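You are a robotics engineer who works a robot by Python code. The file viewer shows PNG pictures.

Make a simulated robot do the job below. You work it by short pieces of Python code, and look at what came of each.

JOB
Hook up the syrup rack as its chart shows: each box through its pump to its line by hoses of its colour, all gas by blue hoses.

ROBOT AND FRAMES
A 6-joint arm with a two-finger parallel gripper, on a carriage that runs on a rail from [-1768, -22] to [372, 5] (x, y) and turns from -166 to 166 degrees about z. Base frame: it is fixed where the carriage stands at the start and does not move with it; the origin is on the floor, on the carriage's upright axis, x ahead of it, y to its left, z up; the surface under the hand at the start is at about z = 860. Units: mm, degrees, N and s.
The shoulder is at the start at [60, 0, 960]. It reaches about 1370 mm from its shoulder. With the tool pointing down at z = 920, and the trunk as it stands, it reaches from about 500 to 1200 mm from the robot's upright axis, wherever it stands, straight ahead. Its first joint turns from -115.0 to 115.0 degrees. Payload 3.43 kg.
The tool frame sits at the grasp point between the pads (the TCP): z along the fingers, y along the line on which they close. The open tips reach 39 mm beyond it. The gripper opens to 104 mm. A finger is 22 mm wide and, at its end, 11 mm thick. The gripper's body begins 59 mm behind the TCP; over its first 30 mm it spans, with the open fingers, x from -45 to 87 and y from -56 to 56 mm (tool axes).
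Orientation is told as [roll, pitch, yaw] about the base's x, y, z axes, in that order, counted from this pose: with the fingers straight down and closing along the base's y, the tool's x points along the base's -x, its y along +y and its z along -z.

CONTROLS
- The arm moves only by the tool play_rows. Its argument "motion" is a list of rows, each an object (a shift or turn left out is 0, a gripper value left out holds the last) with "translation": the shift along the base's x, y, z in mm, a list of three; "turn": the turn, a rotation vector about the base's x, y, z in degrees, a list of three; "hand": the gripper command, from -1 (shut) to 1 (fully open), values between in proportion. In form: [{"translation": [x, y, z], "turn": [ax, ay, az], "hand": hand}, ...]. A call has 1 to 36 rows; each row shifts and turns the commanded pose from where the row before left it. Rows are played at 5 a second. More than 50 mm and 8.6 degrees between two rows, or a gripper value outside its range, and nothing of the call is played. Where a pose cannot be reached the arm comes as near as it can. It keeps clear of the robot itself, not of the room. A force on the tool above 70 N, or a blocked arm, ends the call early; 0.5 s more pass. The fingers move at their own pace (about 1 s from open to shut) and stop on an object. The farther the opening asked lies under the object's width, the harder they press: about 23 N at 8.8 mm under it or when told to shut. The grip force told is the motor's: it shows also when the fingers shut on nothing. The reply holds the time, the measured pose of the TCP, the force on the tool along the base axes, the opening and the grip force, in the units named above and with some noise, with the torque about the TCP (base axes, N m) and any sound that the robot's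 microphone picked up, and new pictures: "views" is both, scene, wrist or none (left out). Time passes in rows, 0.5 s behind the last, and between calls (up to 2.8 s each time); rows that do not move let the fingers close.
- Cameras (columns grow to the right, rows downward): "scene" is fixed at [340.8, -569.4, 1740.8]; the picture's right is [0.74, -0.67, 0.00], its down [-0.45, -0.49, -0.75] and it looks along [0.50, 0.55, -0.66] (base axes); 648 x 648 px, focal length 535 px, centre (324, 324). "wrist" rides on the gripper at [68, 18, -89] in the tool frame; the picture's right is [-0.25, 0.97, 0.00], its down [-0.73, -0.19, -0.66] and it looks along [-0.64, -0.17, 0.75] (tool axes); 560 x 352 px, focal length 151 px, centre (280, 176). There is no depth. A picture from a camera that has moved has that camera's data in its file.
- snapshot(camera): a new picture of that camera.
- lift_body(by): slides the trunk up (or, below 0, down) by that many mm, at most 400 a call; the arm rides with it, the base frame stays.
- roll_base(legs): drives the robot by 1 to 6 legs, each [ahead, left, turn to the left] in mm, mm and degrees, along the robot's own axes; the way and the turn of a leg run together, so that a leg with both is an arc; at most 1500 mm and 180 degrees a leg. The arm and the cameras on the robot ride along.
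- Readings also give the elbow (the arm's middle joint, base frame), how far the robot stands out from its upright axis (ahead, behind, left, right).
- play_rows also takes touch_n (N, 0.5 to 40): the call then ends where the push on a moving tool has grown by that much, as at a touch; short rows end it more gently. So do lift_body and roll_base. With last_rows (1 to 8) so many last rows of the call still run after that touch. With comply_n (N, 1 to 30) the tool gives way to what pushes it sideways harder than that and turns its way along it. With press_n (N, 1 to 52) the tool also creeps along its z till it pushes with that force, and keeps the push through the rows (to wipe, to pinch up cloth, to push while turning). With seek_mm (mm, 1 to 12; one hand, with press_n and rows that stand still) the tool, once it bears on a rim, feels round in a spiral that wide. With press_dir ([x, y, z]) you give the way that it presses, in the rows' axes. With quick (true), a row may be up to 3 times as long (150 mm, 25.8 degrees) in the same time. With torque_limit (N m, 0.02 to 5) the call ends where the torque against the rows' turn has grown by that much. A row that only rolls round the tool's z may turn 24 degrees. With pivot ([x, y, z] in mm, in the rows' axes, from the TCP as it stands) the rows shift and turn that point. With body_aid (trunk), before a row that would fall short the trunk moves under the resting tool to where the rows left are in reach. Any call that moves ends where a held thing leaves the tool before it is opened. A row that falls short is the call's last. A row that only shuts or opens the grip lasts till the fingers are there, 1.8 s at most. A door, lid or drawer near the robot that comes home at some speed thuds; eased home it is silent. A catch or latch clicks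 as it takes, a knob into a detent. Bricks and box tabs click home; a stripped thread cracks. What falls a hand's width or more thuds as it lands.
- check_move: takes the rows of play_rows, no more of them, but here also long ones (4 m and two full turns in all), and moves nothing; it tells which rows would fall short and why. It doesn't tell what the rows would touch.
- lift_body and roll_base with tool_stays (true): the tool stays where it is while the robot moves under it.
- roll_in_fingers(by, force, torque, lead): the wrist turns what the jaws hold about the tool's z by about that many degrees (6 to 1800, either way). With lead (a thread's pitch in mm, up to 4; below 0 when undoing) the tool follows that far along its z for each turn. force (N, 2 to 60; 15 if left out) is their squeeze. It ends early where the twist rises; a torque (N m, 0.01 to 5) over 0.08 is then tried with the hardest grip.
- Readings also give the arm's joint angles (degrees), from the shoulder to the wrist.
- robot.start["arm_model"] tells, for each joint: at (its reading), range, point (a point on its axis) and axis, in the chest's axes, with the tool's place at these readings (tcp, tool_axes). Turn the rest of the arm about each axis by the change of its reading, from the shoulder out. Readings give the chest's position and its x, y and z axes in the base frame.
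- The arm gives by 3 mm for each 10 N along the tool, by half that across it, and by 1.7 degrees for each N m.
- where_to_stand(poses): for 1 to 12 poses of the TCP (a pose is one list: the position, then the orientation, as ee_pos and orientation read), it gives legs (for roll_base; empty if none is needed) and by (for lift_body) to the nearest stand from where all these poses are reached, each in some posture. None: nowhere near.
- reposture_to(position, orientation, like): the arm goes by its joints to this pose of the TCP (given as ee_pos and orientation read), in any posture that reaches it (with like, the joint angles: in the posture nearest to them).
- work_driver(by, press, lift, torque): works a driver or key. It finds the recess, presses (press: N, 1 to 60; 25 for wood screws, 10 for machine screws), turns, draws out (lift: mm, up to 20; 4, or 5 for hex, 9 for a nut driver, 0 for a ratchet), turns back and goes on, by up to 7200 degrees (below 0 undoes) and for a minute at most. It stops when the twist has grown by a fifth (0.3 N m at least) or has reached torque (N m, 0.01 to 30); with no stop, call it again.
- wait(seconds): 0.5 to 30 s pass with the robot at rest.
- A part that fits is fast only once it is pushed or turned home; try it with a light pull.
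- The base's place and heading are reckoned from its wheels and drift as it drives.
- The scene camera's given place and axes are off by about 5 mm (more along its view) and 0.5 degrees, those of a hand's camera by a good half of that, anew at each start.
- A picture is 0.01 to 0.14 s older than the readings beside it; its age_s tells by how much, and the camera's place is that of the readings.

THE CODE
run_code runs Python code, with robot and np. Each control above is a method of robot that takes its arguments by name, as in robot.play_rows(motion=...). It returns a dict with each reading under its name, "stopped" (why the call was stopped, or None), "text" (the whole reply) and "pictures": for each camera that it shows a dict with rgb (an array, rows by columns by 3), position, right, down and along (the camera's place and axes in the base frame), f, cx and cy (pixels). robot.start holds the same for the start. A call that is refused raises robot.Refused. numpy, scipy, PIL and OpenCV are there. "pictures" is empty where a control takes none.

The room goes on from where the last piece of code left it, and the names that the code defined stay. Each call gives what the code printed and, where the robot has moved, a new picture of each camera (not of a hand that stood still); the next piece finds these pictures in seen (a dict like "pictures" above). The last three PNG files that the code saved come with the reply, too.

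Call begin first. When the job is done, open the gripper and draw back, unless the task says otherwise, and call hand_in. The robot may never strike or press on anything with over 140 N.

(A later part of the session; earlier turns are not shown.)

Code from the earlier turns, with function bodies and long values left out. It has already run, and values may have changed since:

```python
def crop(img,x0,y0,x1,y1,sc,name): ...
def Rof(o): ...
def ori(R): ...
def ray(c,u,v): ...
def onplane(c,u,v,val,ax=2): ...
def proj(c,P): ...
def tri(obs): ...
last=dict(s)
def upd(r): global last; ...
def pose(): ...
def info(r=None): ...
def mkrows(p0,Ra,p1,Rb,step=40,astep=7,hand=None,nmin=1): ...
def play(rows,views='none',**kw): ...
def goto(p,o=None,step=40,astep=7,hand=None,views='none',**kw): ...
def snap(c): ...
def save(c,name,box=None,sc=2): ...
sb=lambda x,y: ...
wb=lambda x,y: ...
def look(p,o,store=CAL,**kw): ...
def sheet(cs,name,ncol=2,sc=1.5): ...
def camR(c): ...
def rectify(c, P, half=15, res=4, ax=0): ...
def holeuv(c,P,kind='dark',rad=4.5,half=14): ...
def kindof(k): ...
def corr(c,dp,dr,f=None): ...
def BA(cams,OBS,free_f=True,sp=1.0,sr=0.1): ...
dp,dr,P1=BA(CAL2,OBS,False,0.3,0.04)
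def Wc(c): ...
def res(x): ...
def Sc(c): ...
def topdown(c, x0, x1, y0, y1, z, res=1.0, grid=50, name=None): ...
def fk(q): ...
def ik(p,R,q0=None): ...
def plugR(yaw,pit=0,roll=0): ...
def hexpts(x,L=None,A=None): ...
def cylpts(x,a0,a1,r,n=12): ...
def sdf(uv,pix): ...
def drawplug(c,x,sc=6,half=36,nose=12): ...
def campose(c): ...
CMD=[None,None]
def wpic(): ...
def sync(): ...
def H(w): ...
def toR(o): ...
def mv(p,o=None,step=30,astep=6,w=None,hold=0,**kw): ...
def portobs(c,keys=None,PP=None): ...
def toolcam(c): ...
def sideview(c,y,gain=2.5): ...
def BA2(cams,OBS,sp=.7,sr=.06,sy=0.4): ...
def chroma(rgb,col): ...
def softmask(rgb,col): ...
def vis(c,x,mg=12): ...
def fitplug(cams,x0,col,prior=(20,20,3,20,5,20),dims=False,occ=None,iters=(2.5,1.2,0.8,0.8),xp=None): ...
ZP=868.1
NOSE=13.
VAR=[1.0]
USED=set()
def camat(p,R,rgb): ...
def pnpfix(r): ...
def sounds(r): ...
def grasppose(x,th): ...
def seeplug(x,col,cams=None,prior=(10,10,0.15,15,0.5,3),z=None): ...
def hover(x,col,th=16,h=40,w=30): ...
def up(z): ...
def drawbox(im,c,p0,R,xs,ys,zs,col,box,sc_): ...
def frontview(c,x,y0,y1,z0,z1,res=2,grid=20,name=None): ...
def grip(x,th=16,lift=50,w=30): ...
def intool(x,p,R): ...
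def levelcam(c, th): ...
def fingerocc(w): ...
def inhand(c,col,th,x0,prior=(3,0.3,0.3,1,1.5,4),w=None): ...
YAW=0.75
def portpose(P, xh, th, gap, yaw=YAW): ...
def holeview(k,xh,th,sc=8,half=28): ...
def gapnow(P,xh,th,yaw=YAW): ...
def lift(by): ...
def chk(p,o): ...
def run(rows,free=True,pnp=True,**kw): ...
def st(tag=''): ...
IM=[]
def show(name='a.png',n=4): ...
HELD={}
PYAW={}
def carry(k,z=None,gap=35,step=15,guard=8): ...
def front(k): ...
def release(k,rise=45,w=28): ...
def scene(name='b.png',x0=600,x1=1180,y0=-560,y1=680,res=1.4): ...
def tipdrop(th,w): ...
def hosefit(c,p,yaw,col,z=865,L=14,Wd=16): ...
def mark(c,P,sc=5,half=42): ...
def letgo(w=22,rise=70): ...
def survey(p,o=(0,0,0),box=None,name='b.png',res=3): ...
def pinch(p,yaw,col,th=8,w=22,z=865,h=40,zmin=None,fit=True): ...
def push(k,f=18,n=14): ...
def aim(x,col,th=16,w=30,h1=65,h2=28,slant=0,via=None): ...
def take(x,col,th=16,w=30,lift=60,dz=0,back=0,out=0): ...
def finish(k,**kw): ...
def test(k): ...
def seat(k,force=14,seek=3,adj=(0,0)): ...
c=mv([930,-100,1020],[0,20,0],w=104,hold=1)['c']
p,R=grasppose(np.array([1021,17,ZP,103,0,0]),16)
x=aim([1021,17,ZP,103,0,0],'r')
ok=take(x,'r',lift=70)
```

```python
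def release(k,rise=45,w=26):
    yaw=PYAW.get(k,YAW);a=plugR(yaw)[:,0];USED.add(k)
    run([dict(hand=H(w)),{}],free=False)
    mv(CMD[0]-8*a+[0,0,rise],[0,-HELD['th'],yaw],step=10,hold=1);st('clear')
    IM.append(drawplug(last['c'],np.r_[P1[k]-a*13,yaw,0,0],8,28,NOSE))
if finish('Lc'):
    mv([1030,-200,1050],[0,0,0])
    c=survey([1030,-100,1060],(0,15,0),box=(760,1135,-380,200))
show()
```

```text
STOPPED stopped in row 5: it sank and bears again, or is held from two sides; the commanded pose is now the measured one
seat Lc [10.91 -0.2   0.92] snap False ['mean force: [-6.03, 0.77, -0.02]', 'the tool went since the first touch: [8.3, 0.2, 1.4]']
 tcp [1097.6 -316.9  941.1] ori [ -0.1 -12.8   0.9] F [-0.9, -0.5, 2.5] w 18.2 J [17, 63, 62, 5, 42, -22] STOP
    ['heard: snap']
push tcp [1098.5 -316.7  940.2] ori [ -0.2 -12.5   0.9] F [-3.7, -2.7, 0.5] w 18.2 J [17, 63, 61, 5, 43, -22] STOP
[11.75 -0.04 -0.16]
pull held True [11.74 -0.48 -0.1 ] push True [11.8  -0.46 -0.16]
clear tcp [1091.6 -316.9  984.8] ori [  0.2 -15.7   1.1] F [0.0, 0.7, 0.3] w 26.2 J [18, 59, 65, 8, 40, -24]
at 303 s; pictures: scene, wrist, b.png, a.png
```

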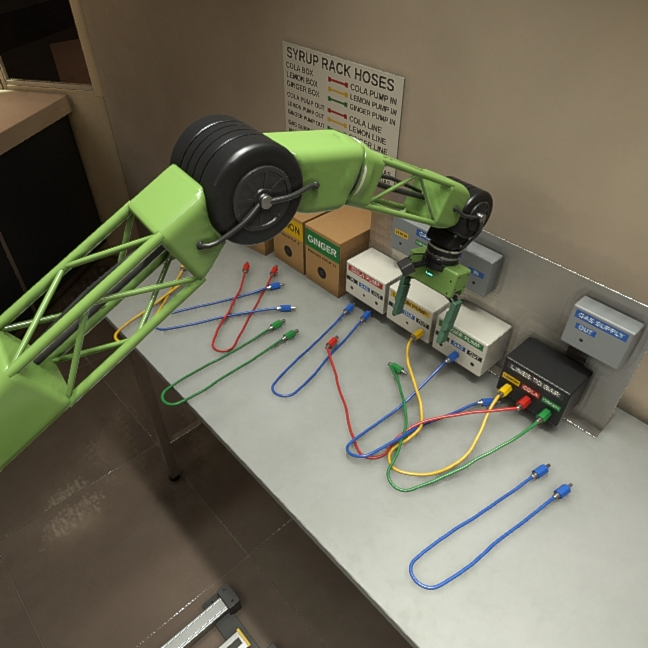

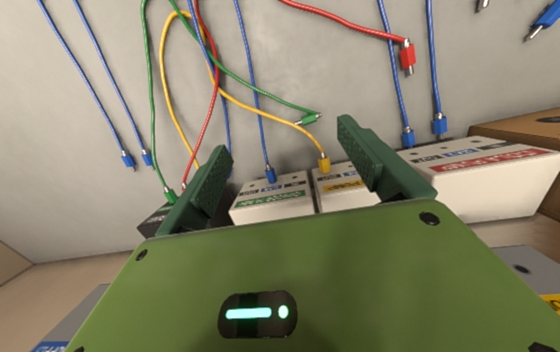

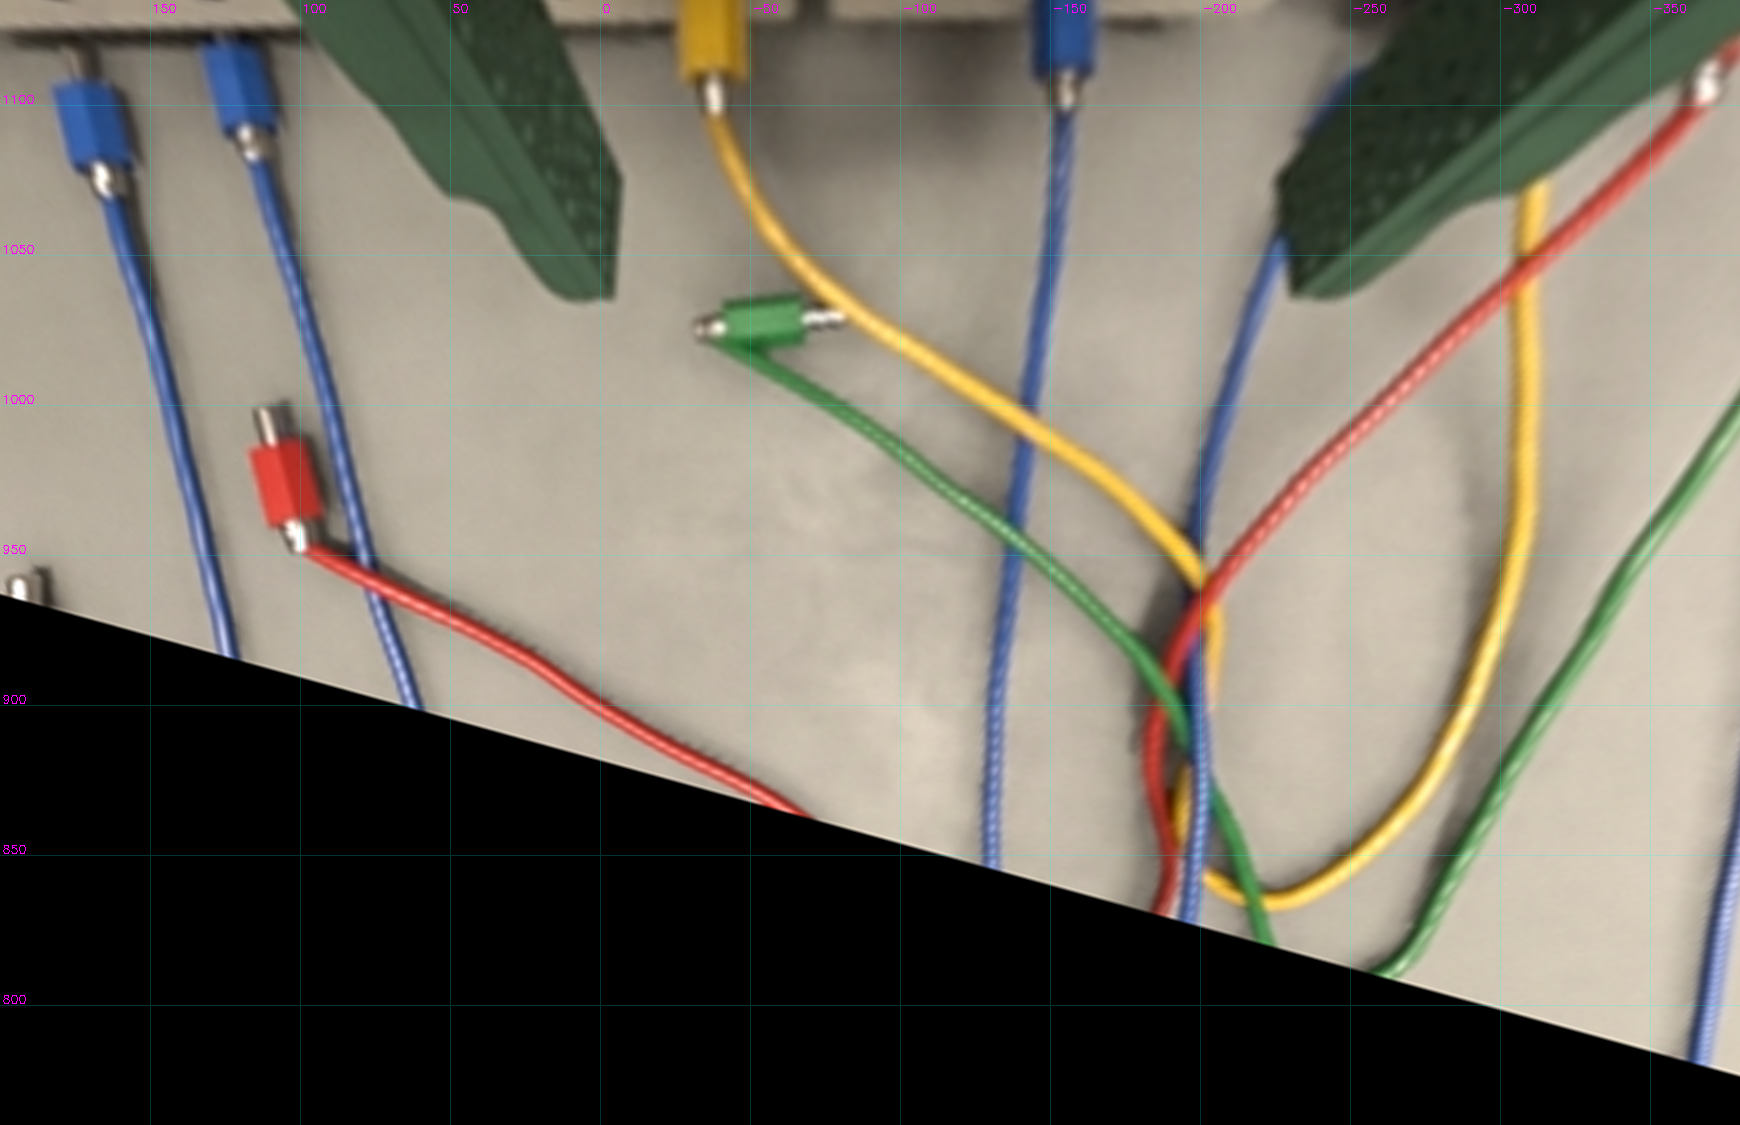

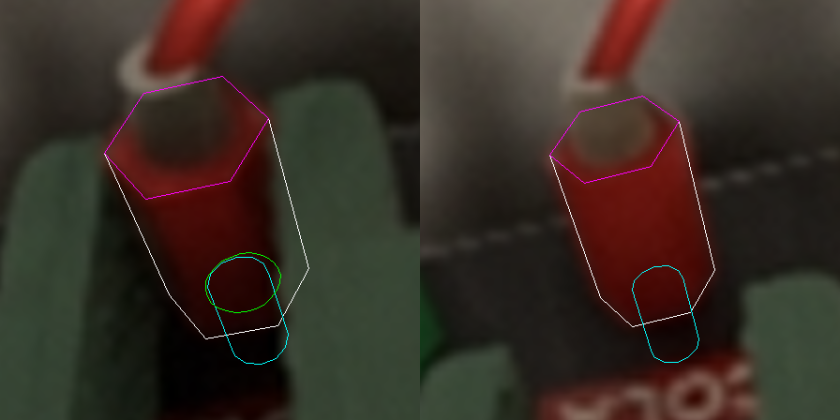

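```python
def relay(pt,yaw,th=5,zup=60,run_in=38,via=(),w=16):
    # hose is pinched; bring the pinch to pt with heading yaw, laying the plug down pointing along yaw
    z0=CMD[0][2];d=plugR(yaw)[:,0];pt=np.r_[pt[:2],z0]
    for v in via: mv(CMD[0]+v,step=8)
    if CMD[0][2]<z0+zup-2: mv([CMD[0][0],CMD[0][1],z0+zup],step=10)
    c=mv(pt+d*run_in+[0,0,zup],[0,-th,yaw],step=10,astep=3,hold=3)['c'];st('air');IM.append(mark(c,CMD[0]+d*60+[0,0,-40],2.5 and 3,70))
    mv(pt+d*run_in+[0,0,48],step=6)
    r=mv(pt+[0,0,3],step=4,touch_n=3);st('laid')
    letgo(w=w)
if pinch([990,-88],57,'g',th=3,w=15,z=866):
    relay([974,-80],55,th=3,via=[[-5,10,25]])
else: letgo()
c=survey([1030,-60,1060],(0,10,0),box=(800,1135,-300,200));show()
```

```text
hose [992.87 -89.86] 54.1
down -1.1 tcp [994.8 -89.7 883.8] ori [ 0.2 -3.  54.5] F [0.1, -1.0, -0.1] w 15.2 J [6, 58, 83, 4, 37, -64] STOP
pinch tcp [993.6 -90.7 884.5] ori [ 0.3 -3.  54.4] F [-0.7, -1.2, -0.2] w 5.3 J [6, 58, 83, 4, 37, -64] 
air tcp [996.4 -49.3 943.7] ori [-0.2 -3.  55. ] F [-0.1, 0.5, -0.6] w 5.3 J [3, 54, 83, 3, 40, -61] 
laid tcp [973.3 -80.9 886.9] ori [-0.2 -3.  55. ] F [-0.6, 1.0, 0.0] w 5.3 J [5, 56, 87, 4, 34, -64]
at 325 s; pictures: scene, wrist, b.png, a.png
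```

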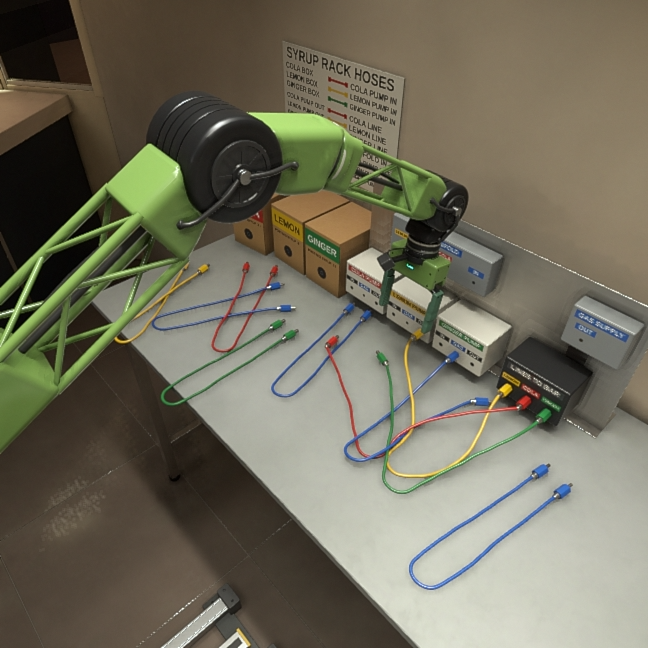

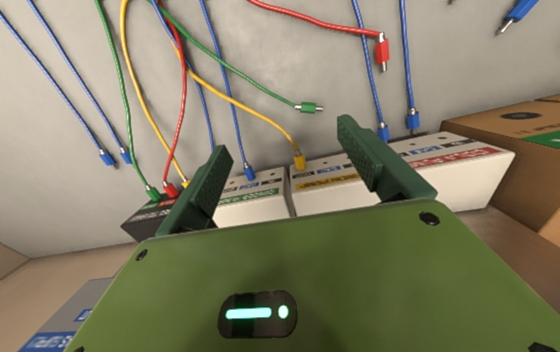

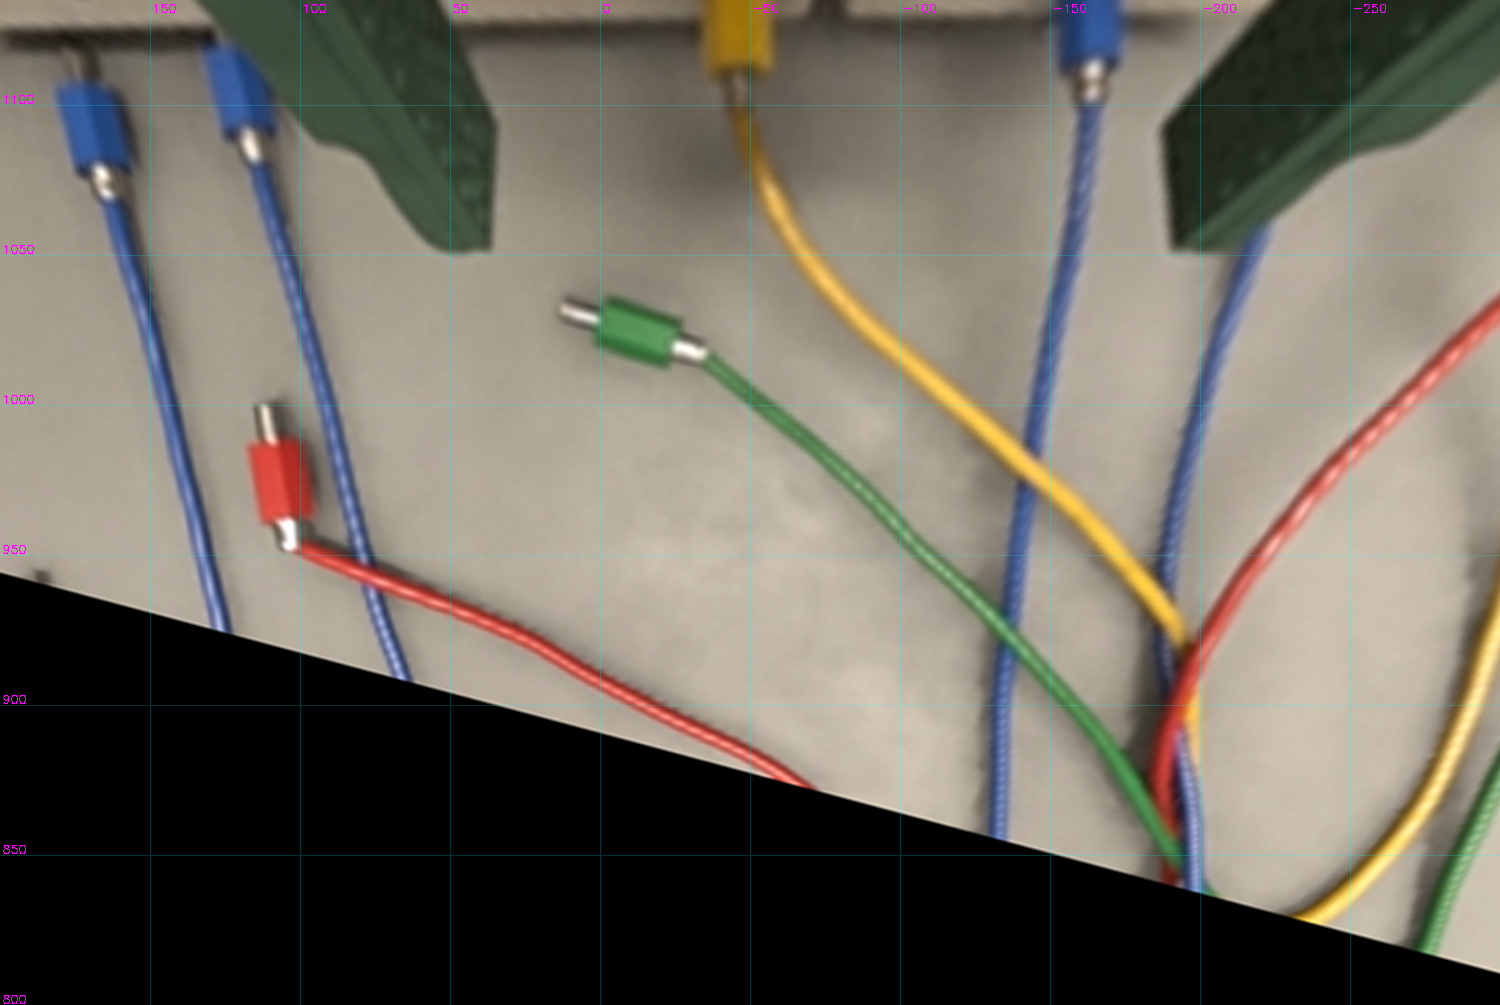

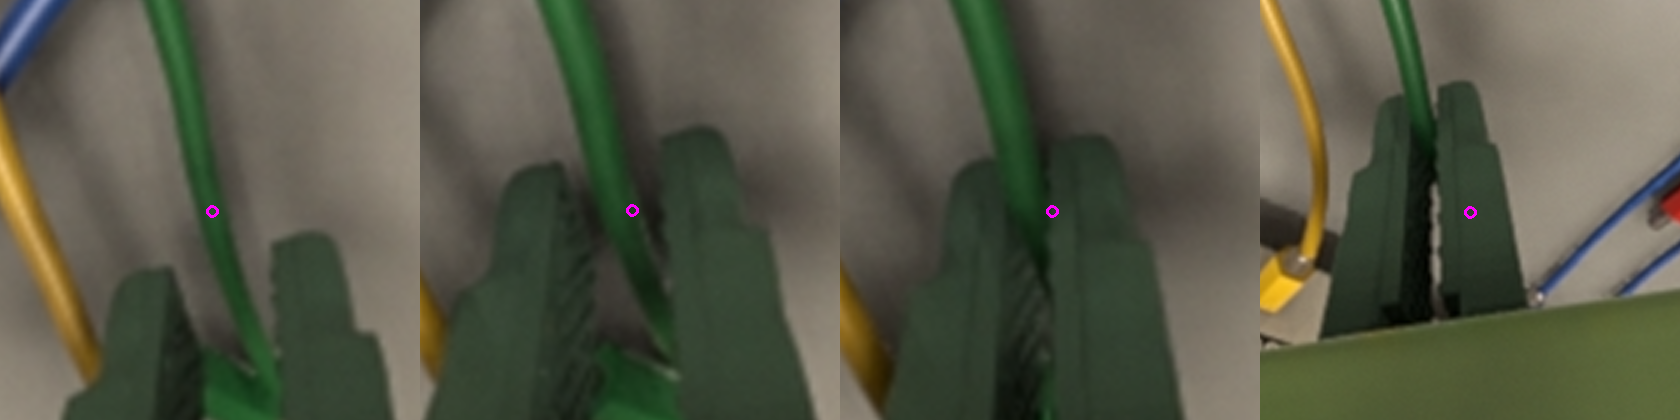

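```python
mv([1015,-20,1000],[0,-16,73],w=30)
x=aim([1024,-12,ZP,73,0,0],'g');ok=take(x,'g',lift=75)
if ok:
    mv([1020,-50,980],[0,-16,30],step=10,astep=5);st()
    if carry('gOUT',z=980): front('gOUT')
show()
```

```text
fit [1023.89  -13.5   868.07   71.4    -0.07    4.33] 0.143
fit [1023.59  -13.51  868.05   71.44   -0.04    0.47] 0.152
aim tcp [1022.4  -19.2  916.3] ori [  0.2 -16.1  71.4] F [0.6, -0.8, 0.7] w 30.2 J [4, 57, 80, 24, 40, -94] 
down tcp [1021.1  -20.2  889.1] ori [ -0.1 -16.1  71.3] F [0.2, -0.1, -0.9] w 30.2 J [4, 59, 81, 25, 38, -95] 
nominal 7.2 -19.9 in hand [  6.42   0.14 -19.97   0.01  -0.04   1.09] 0.18 w 18.5
lift tcp [1022.8  -19.5  963. ] ori [ -0.1 -15.9  71.1] F [0.5, -0.2, -0.3] w 18.5 J [4, 55, 80, 23, 42, -92] 
 tcp [1020.1  -51.4  980.3] ori [ -0.1 -16.2  30. ] F [0.1, -0.1, 0.2] w 18.5 J [5, 51, 86, 18, 29, -50] 
over tcp [1046.2 -184.2  978.9] ori [ -0.4 -16.3   0.7] F [0.1, 0.0, -1.0] w 18.5 J [11, 54, 81, 6, 29, -16] 
['gIN', 'lGAS'] [-0.32  0.09 -0.13]
front tcp [1079.1 -184.9  938.8] ori [  0.1 -15.8   1.1] F [-0.2, 0.4, 0.2] w 18.5 J [11, 58, 75, 6, 31, -17] 
[-3.96 -0.65  0.27]
at 345 s; pictures: scene, wrist, a.png
```

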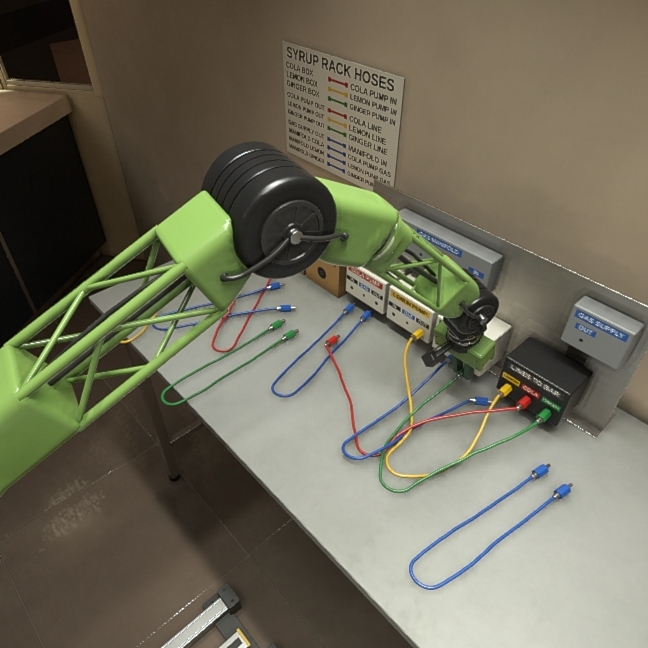

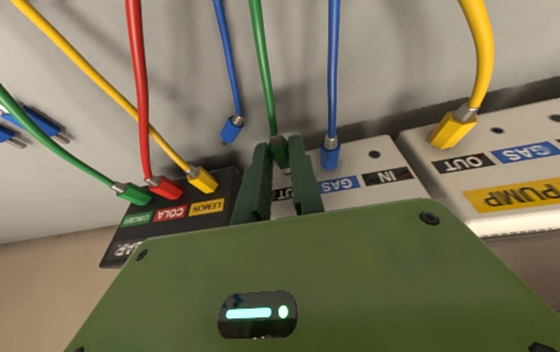

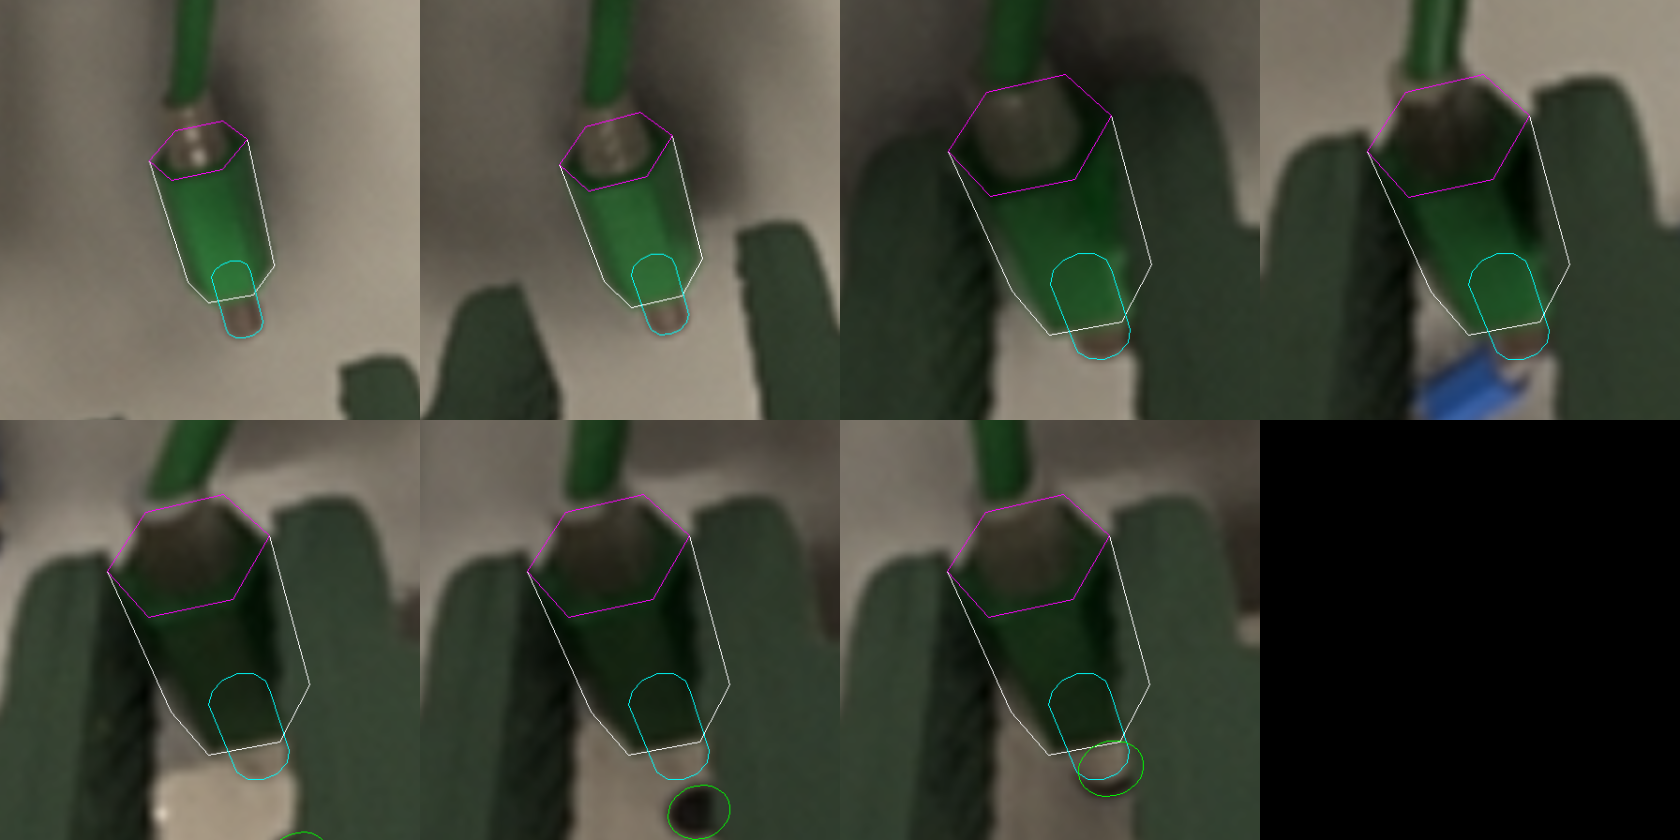

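```python
if finish('gOUT'):
    mv([1030,-100,1050],[0,0,0])
    c=survey([1000,130,1060],(0,10,0),box=(760,1135,-100,400))
show()
```

```text
['heard: snap']
STOPPED stopped in row 5: it sank and bears again, or is held from two sides; the commanded pose is now the measured one
seat gOUT [11.55  0.1   1.48] snap True ['mean force: [-5.77, 0.67, 0.32]', 'the tool went since the first touch: [9.7, 0.0, 1.2]']
 tcp [1095.4 -184.2  941.2] ori [  0.7 -13.6   1.1] F [-2.2, -0.9, 2.2] w 18.5 J [10, 60, 70, 5, 36, -16] STOP
pull held True [11.57  0.06  1.48] push True [11.54  0.07  1.46]
clear tcp [1088.1 -184.9  985.9] ori [  0.  -15.6   0.8] F [-0.2, -0.2, -0.5] w 26.0 J [10, 56, 72, 5, 35, -15]
at 358 s; pictures: scene, wrist, b.png, a.png
```

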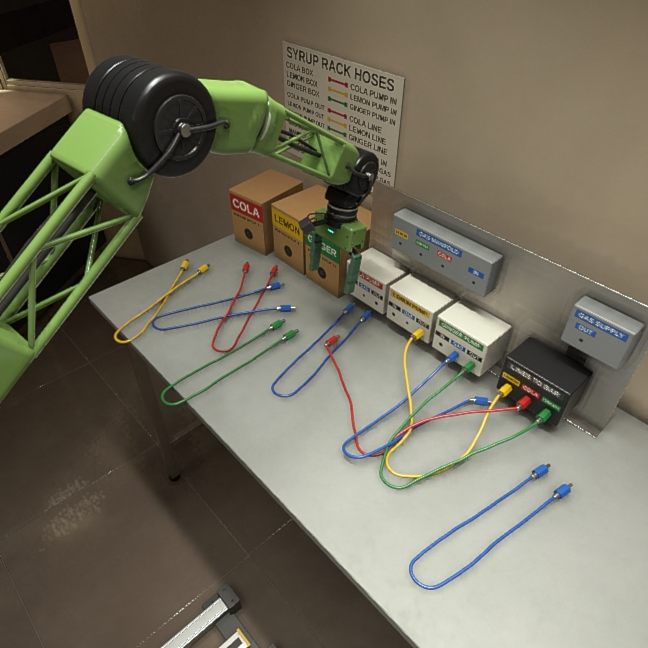

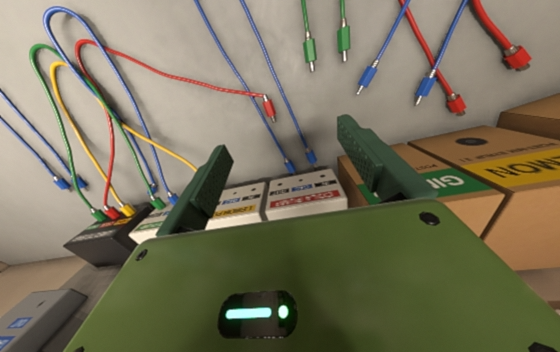

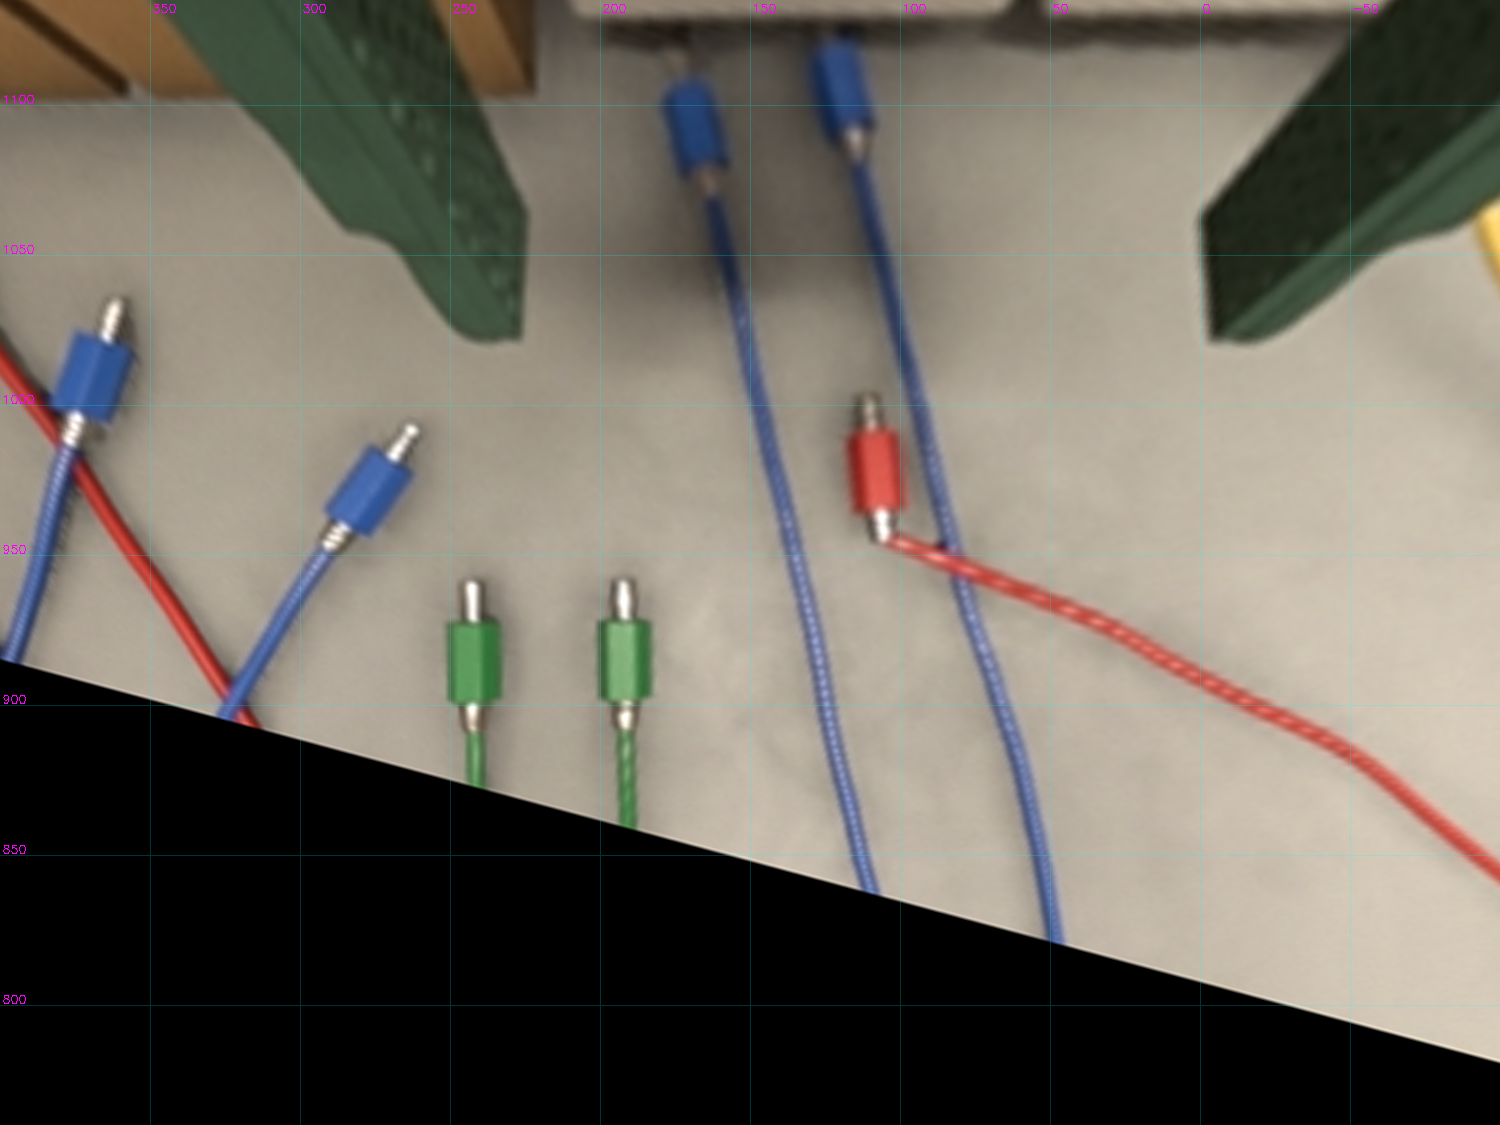

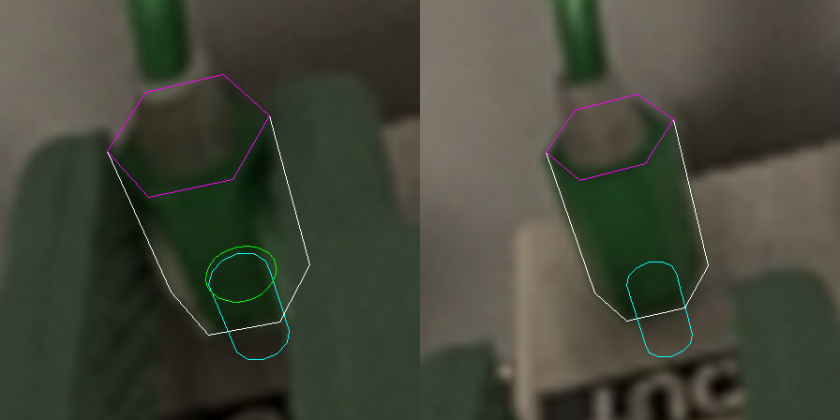

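```python
mv([1000,100,1030],[0,-15,10],w=26)
lift(-150);st()
x=aim([1105,120,ZP,14,0,0],'b',th=30,w=26,slant=0.65);show()
```

```text
None [0.4, -0.6, 959.4] [-5.7, 40.2, 0.0, 83.9, 1.9, 41.2, -5.7]
 tcp [ 997.9   98.7 1028.9] ori [  0.2 -14.8  10.1] F [0.3, 0.3, -0.4] w 25.6 J [-5, 40, 83, 1, 41, -5] 
fit [1103.41  119.65  868.09   14.07   -0.04   -0.03] 0.069
fit [1103.26  119.51  868.07   14.02   -0.02    0.27] 0.135
aim tcp [1076.3  113.1  915.5] ori [  0.1 -30.   14.3] F [0.4, 0.5, 0.1] w 25.6 J [-5, 48, 84, 15, 18, -22]
at 367 s; pictures: scene, wrist, a.png
```

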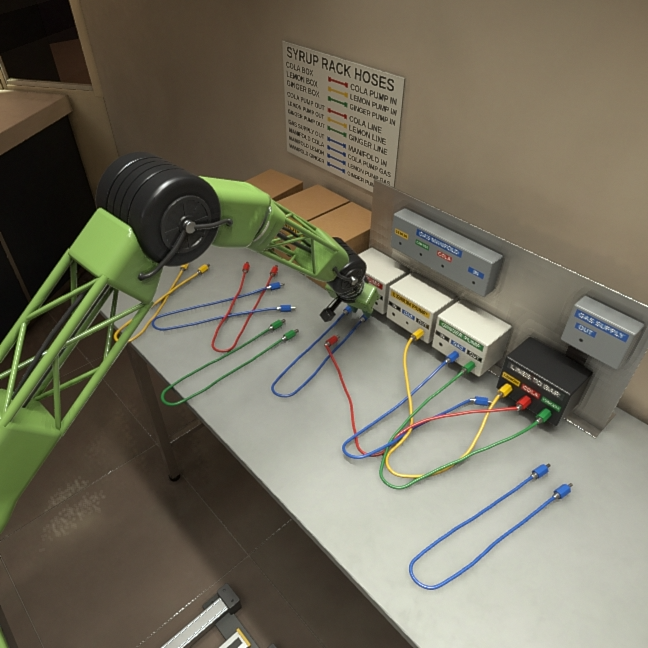

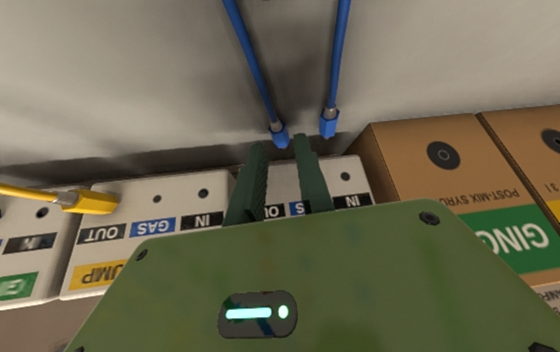

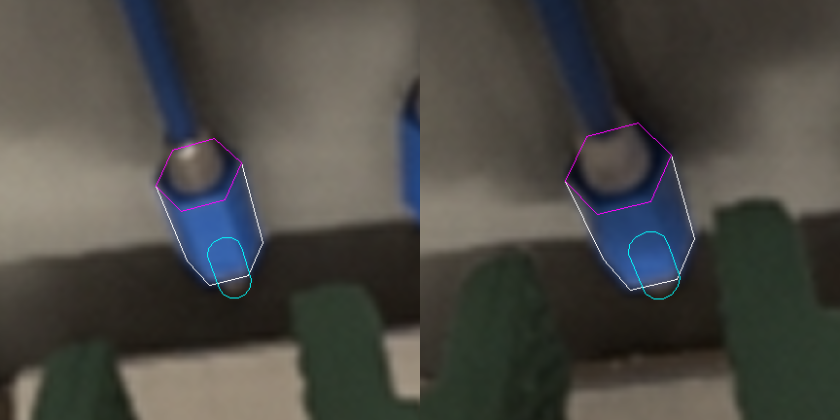

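```python
ok=take(x,'b',th=30,w=26,out=35,lift=25)
if ok:
    mv([1055,50,915],[0,-30,5],step=10);st()
    if carry('lGAS',z=938): front('lGAS')
show()
```

```text
down tcp [1094.1  118.   890.3] ori [  0.3 -30.   13.7] F [0.4, 0.1, 0.1] w 25.6 J [-5, 51, 81, 14, 17, -20] 
nominal 9.2 -20.0 in hand [  9.02  -0.1  -19.97  -0.01   0.01  -0.99] 0.16 w 18.6
lift tcp [1057.9  117.7  913.7] ori [ -0.2 -30.3  14. ] F [-0.8, -0.4, -0.5] w 18.6 J [-5, 47, 87, 14, 15, -21] 
 tcp [1055.3   50.8  912.7] ori [  0.2 -30.    5.1] F [-0.2, 0.0, -0.5] w 18.6 J [-2, 47, 88, 5, 14, -7] 
over tcp [1043.4   -3.2  938.7] ori [  0.3 -30.    0.5] F [0.4, 1.2, -0.4] w 18.6 J [0, 44, 90, 2, 14, -3] 
['cGAS', 'cIN', 'cOUT', 'gIN', 'lIN'] [ 0.82  0.14 -0.57]
front tcp [1072.3   -2.2  938.6] ori [ -0.1 -29.9   1. ] F [-0.1, 0.1, 0.1] w 18.6 J [0, 46, 85, 1, 18, -2] 
[-5.81  0.2   0.  ]
at 381 s; pictures: scene, wrist, a.png
```

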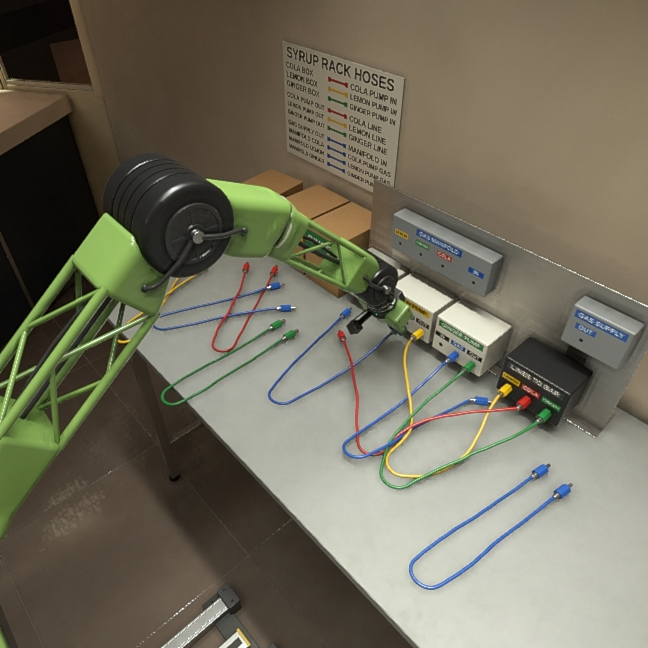

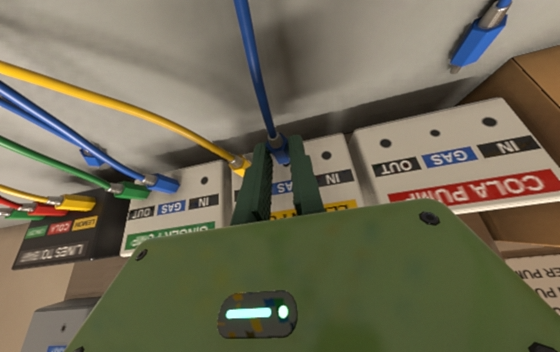

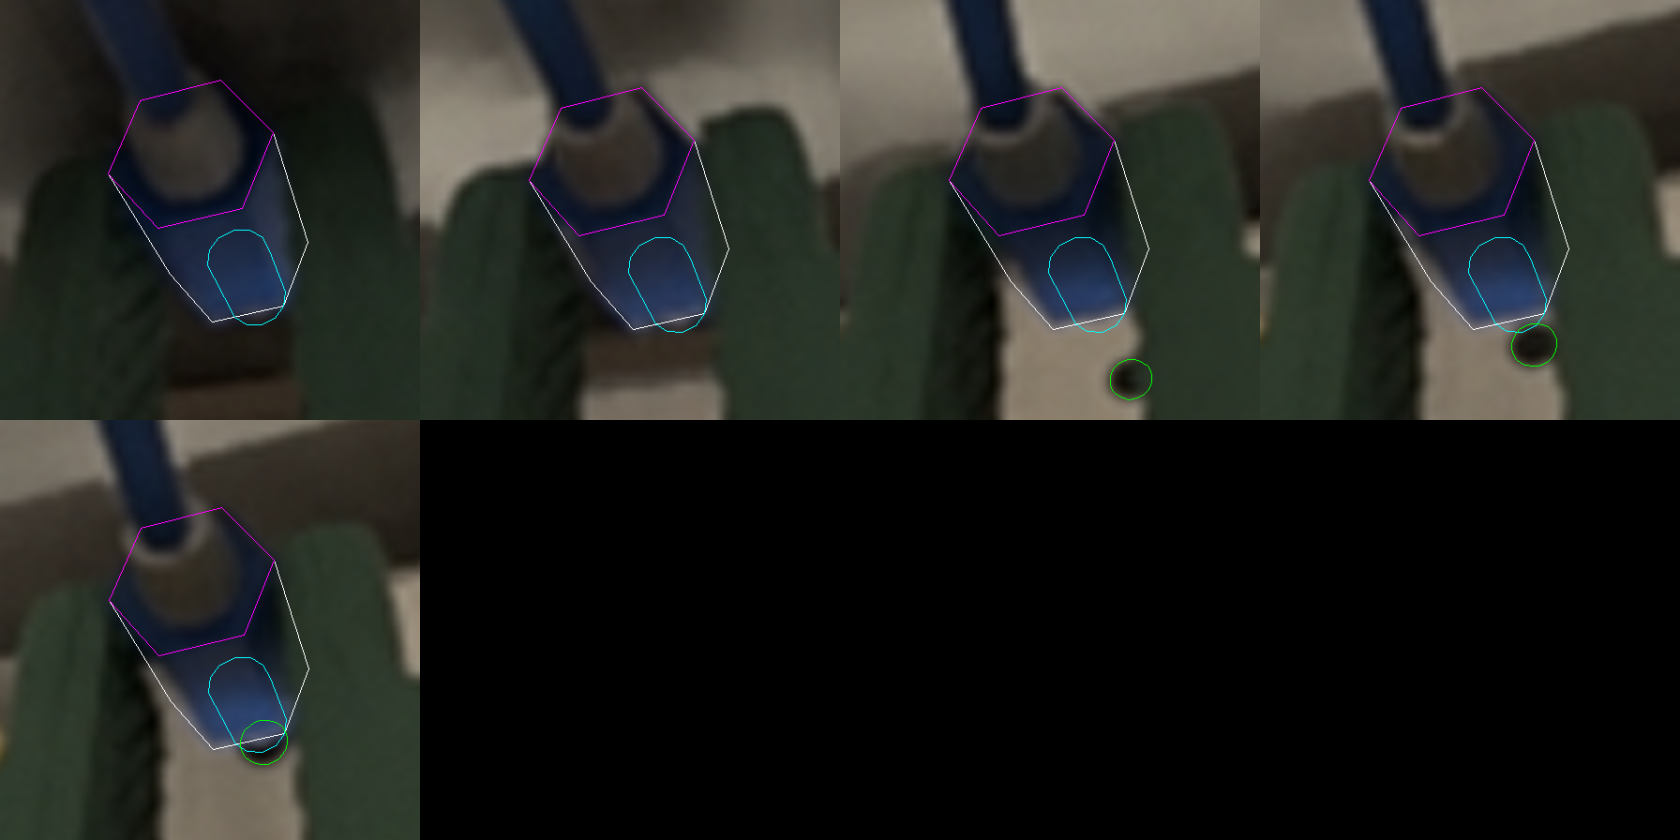

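```python
if finish('lGAS'):
    c=survey([1010,60,1060],(0,10,0),box=(760,1135,-200,300))
show()
```

```text
['heard: snap']
STOPPED stopped in row 5: it sank and bears again, or is held from two sides; the commanded pose is now the measured one
seat lGAS [12.31 -0.06 -0.05] snap True ['mean force: [-4.83, -0.09, 0.04]', 'the tool went since the first touch: [9.7, 0.3, 0.9]']
 tcp [1091.3   -2.   940. ] ori [ -0.4 -27.4   0.9] F [-1.2, -1.1, 1.2] w 18.6 J [0, 48, 80, 0, 23, -1] STOP
pull held True [12.24 -0.07 -0.03] push True [12.24  0.74  0.41]
clear tcp [1085.1   -2.2  984.2] ori [ -0.1 -29.6   0.7] F [-0.2, 0.0, 1.5] w 25.9 J [0, 45, 81, 0, 23, -1]
at 393 s; pictures: scene, wrist, b.png, a.png
```

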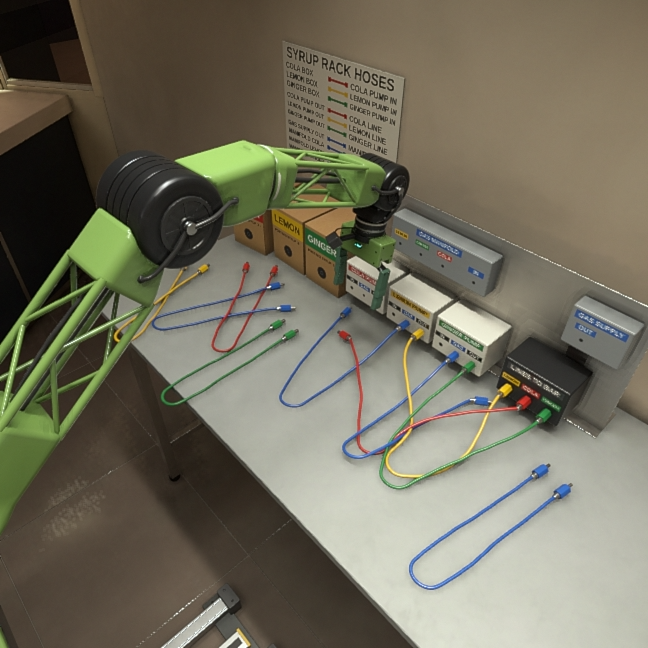

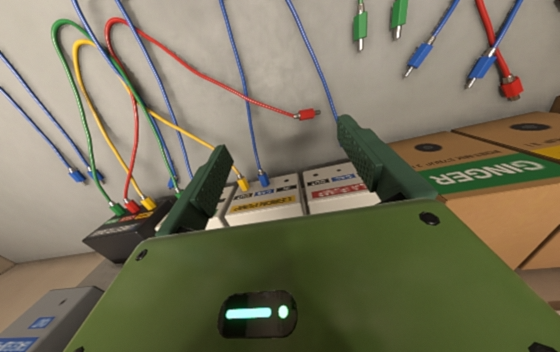

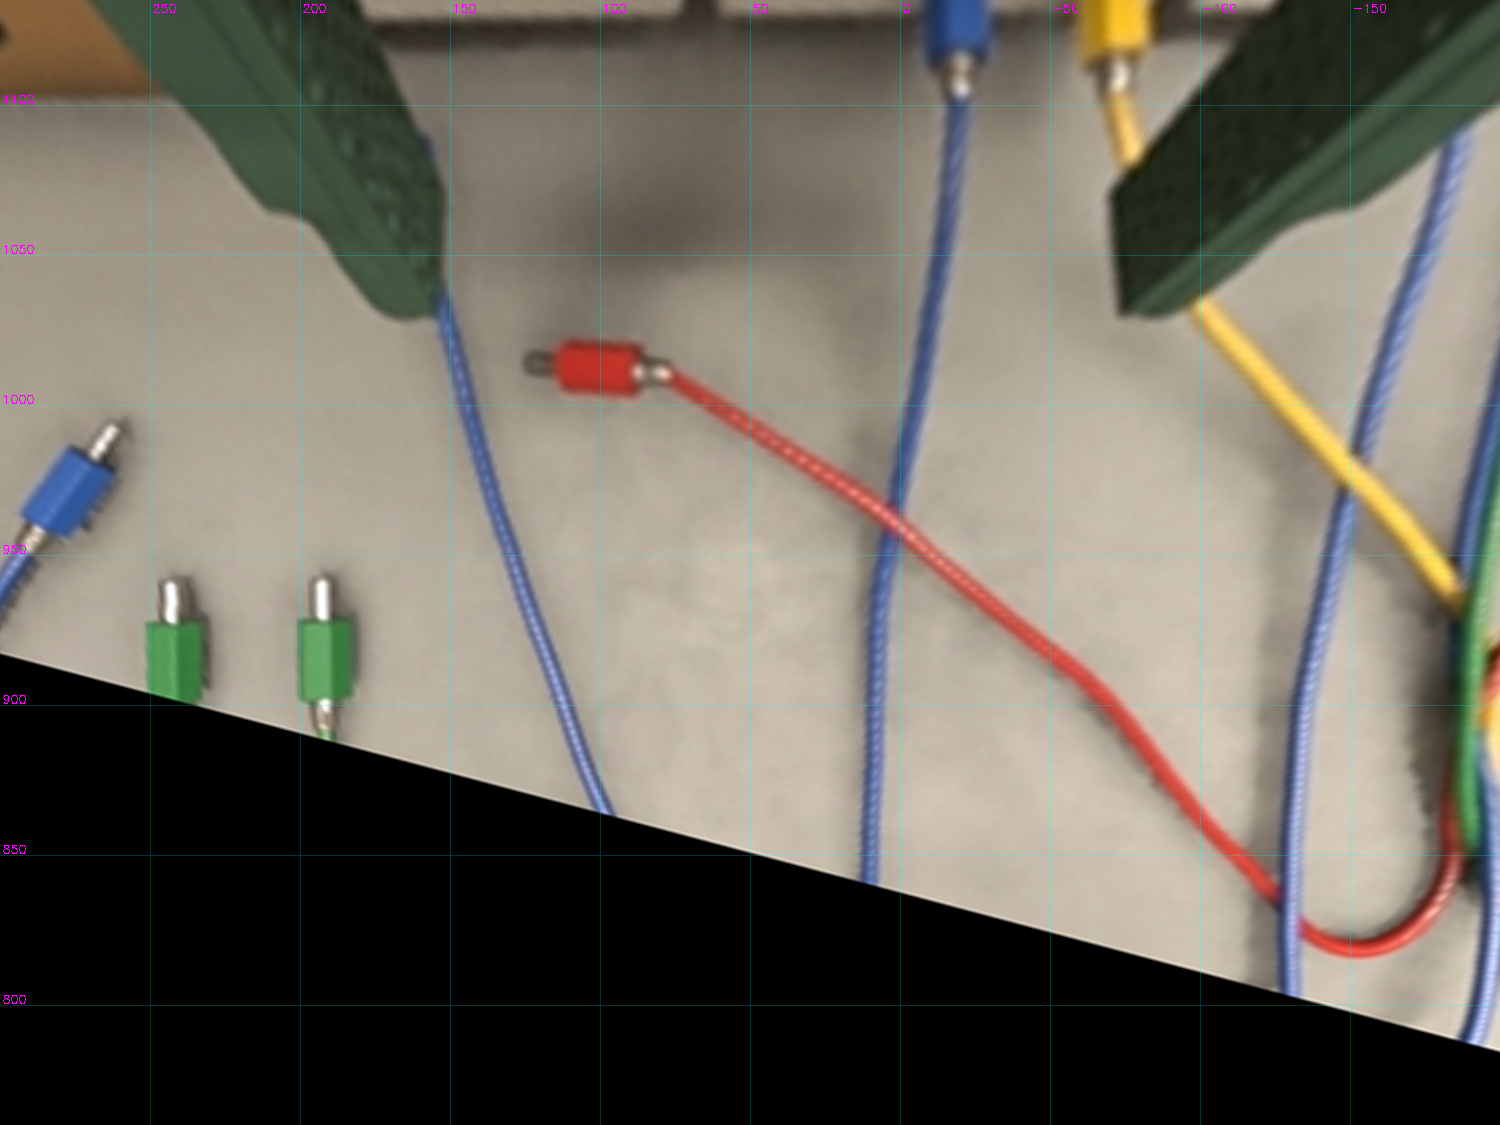

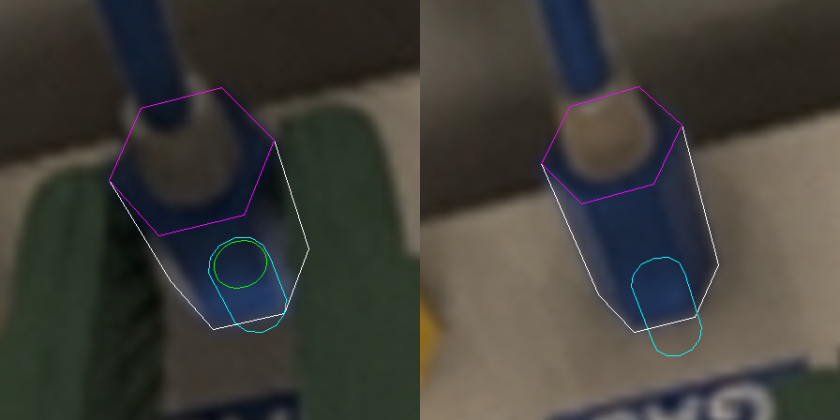

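```python
mv([1010,90,1000],[0,-16,86],w=30)
x=aim([1013,100,ZP,86,0,0],'r');ok=take(x,'r',lift=55)
if ok:
    mv([1020,97,945],[0,-16,0],step=10,astep=5);st()
    if carry('cOUT',z=942): front('cOUT')
show()
```

```text
fit [1011.96   99.84  868.07   83.4    -0.07    2.56] 0.166
fit [1011.74   99.63  868.06   83.38   -0.04    0.42] 0.207
aim tcp [1011.7   94.6  916.8] ori [  0.2 -16.1  83.5] F [0.0, 0.1, 0.2] w 30.3 J [-2, 49, 78, 20, 51, -94] 
down tcp [1011.2   93.6  888.5] ori [  0.2 -16.1  83.6] F [-0.5, 0.1, 0.1] w 30.3 J [-2, 51, 79, 21, 49, -95] 
nominal 6.0 -19.9 in hand [  6.88   0.11 -19.96  -0.01  -0.02   1.19] 0.35 w 18.3
lift tcp [1010.8   93.6  942.9] ori [  0.1 -16.1  83.5] F [0.3, 0.9, -0.1] w 18.3 J [-2, 48, 77, 20, 53, -93] 
 tcp [1020.3   95.6  945.2] ori [ -0.2 -15.9  -0. ] F [-0.7, -1.0, -0.4] w 18.3 J [-6, 45, 84, -3, 34, 8] 
over tcp [1043.4   96.1  941.7] ori [ -0.  -15.9   0.4] F [-0.1, -0.7, 0.3] w 18.3 J [-6, 47, 80, -2, 36, 7] 
['cGAS', 'cIN', 'gIN'] [-0.21 -0.23 -0.36]
front tcp [1074.    95.8  939.5] ori [ -0.2 -15.9   1.2] F [-0.4, -0.7, 0.4] w 18.3 J [-5, 49, 75, -2, 39, 6] 
[-5.17  0.31  0.96]
at 412 s; pictures: scene, wrist, a.png
```

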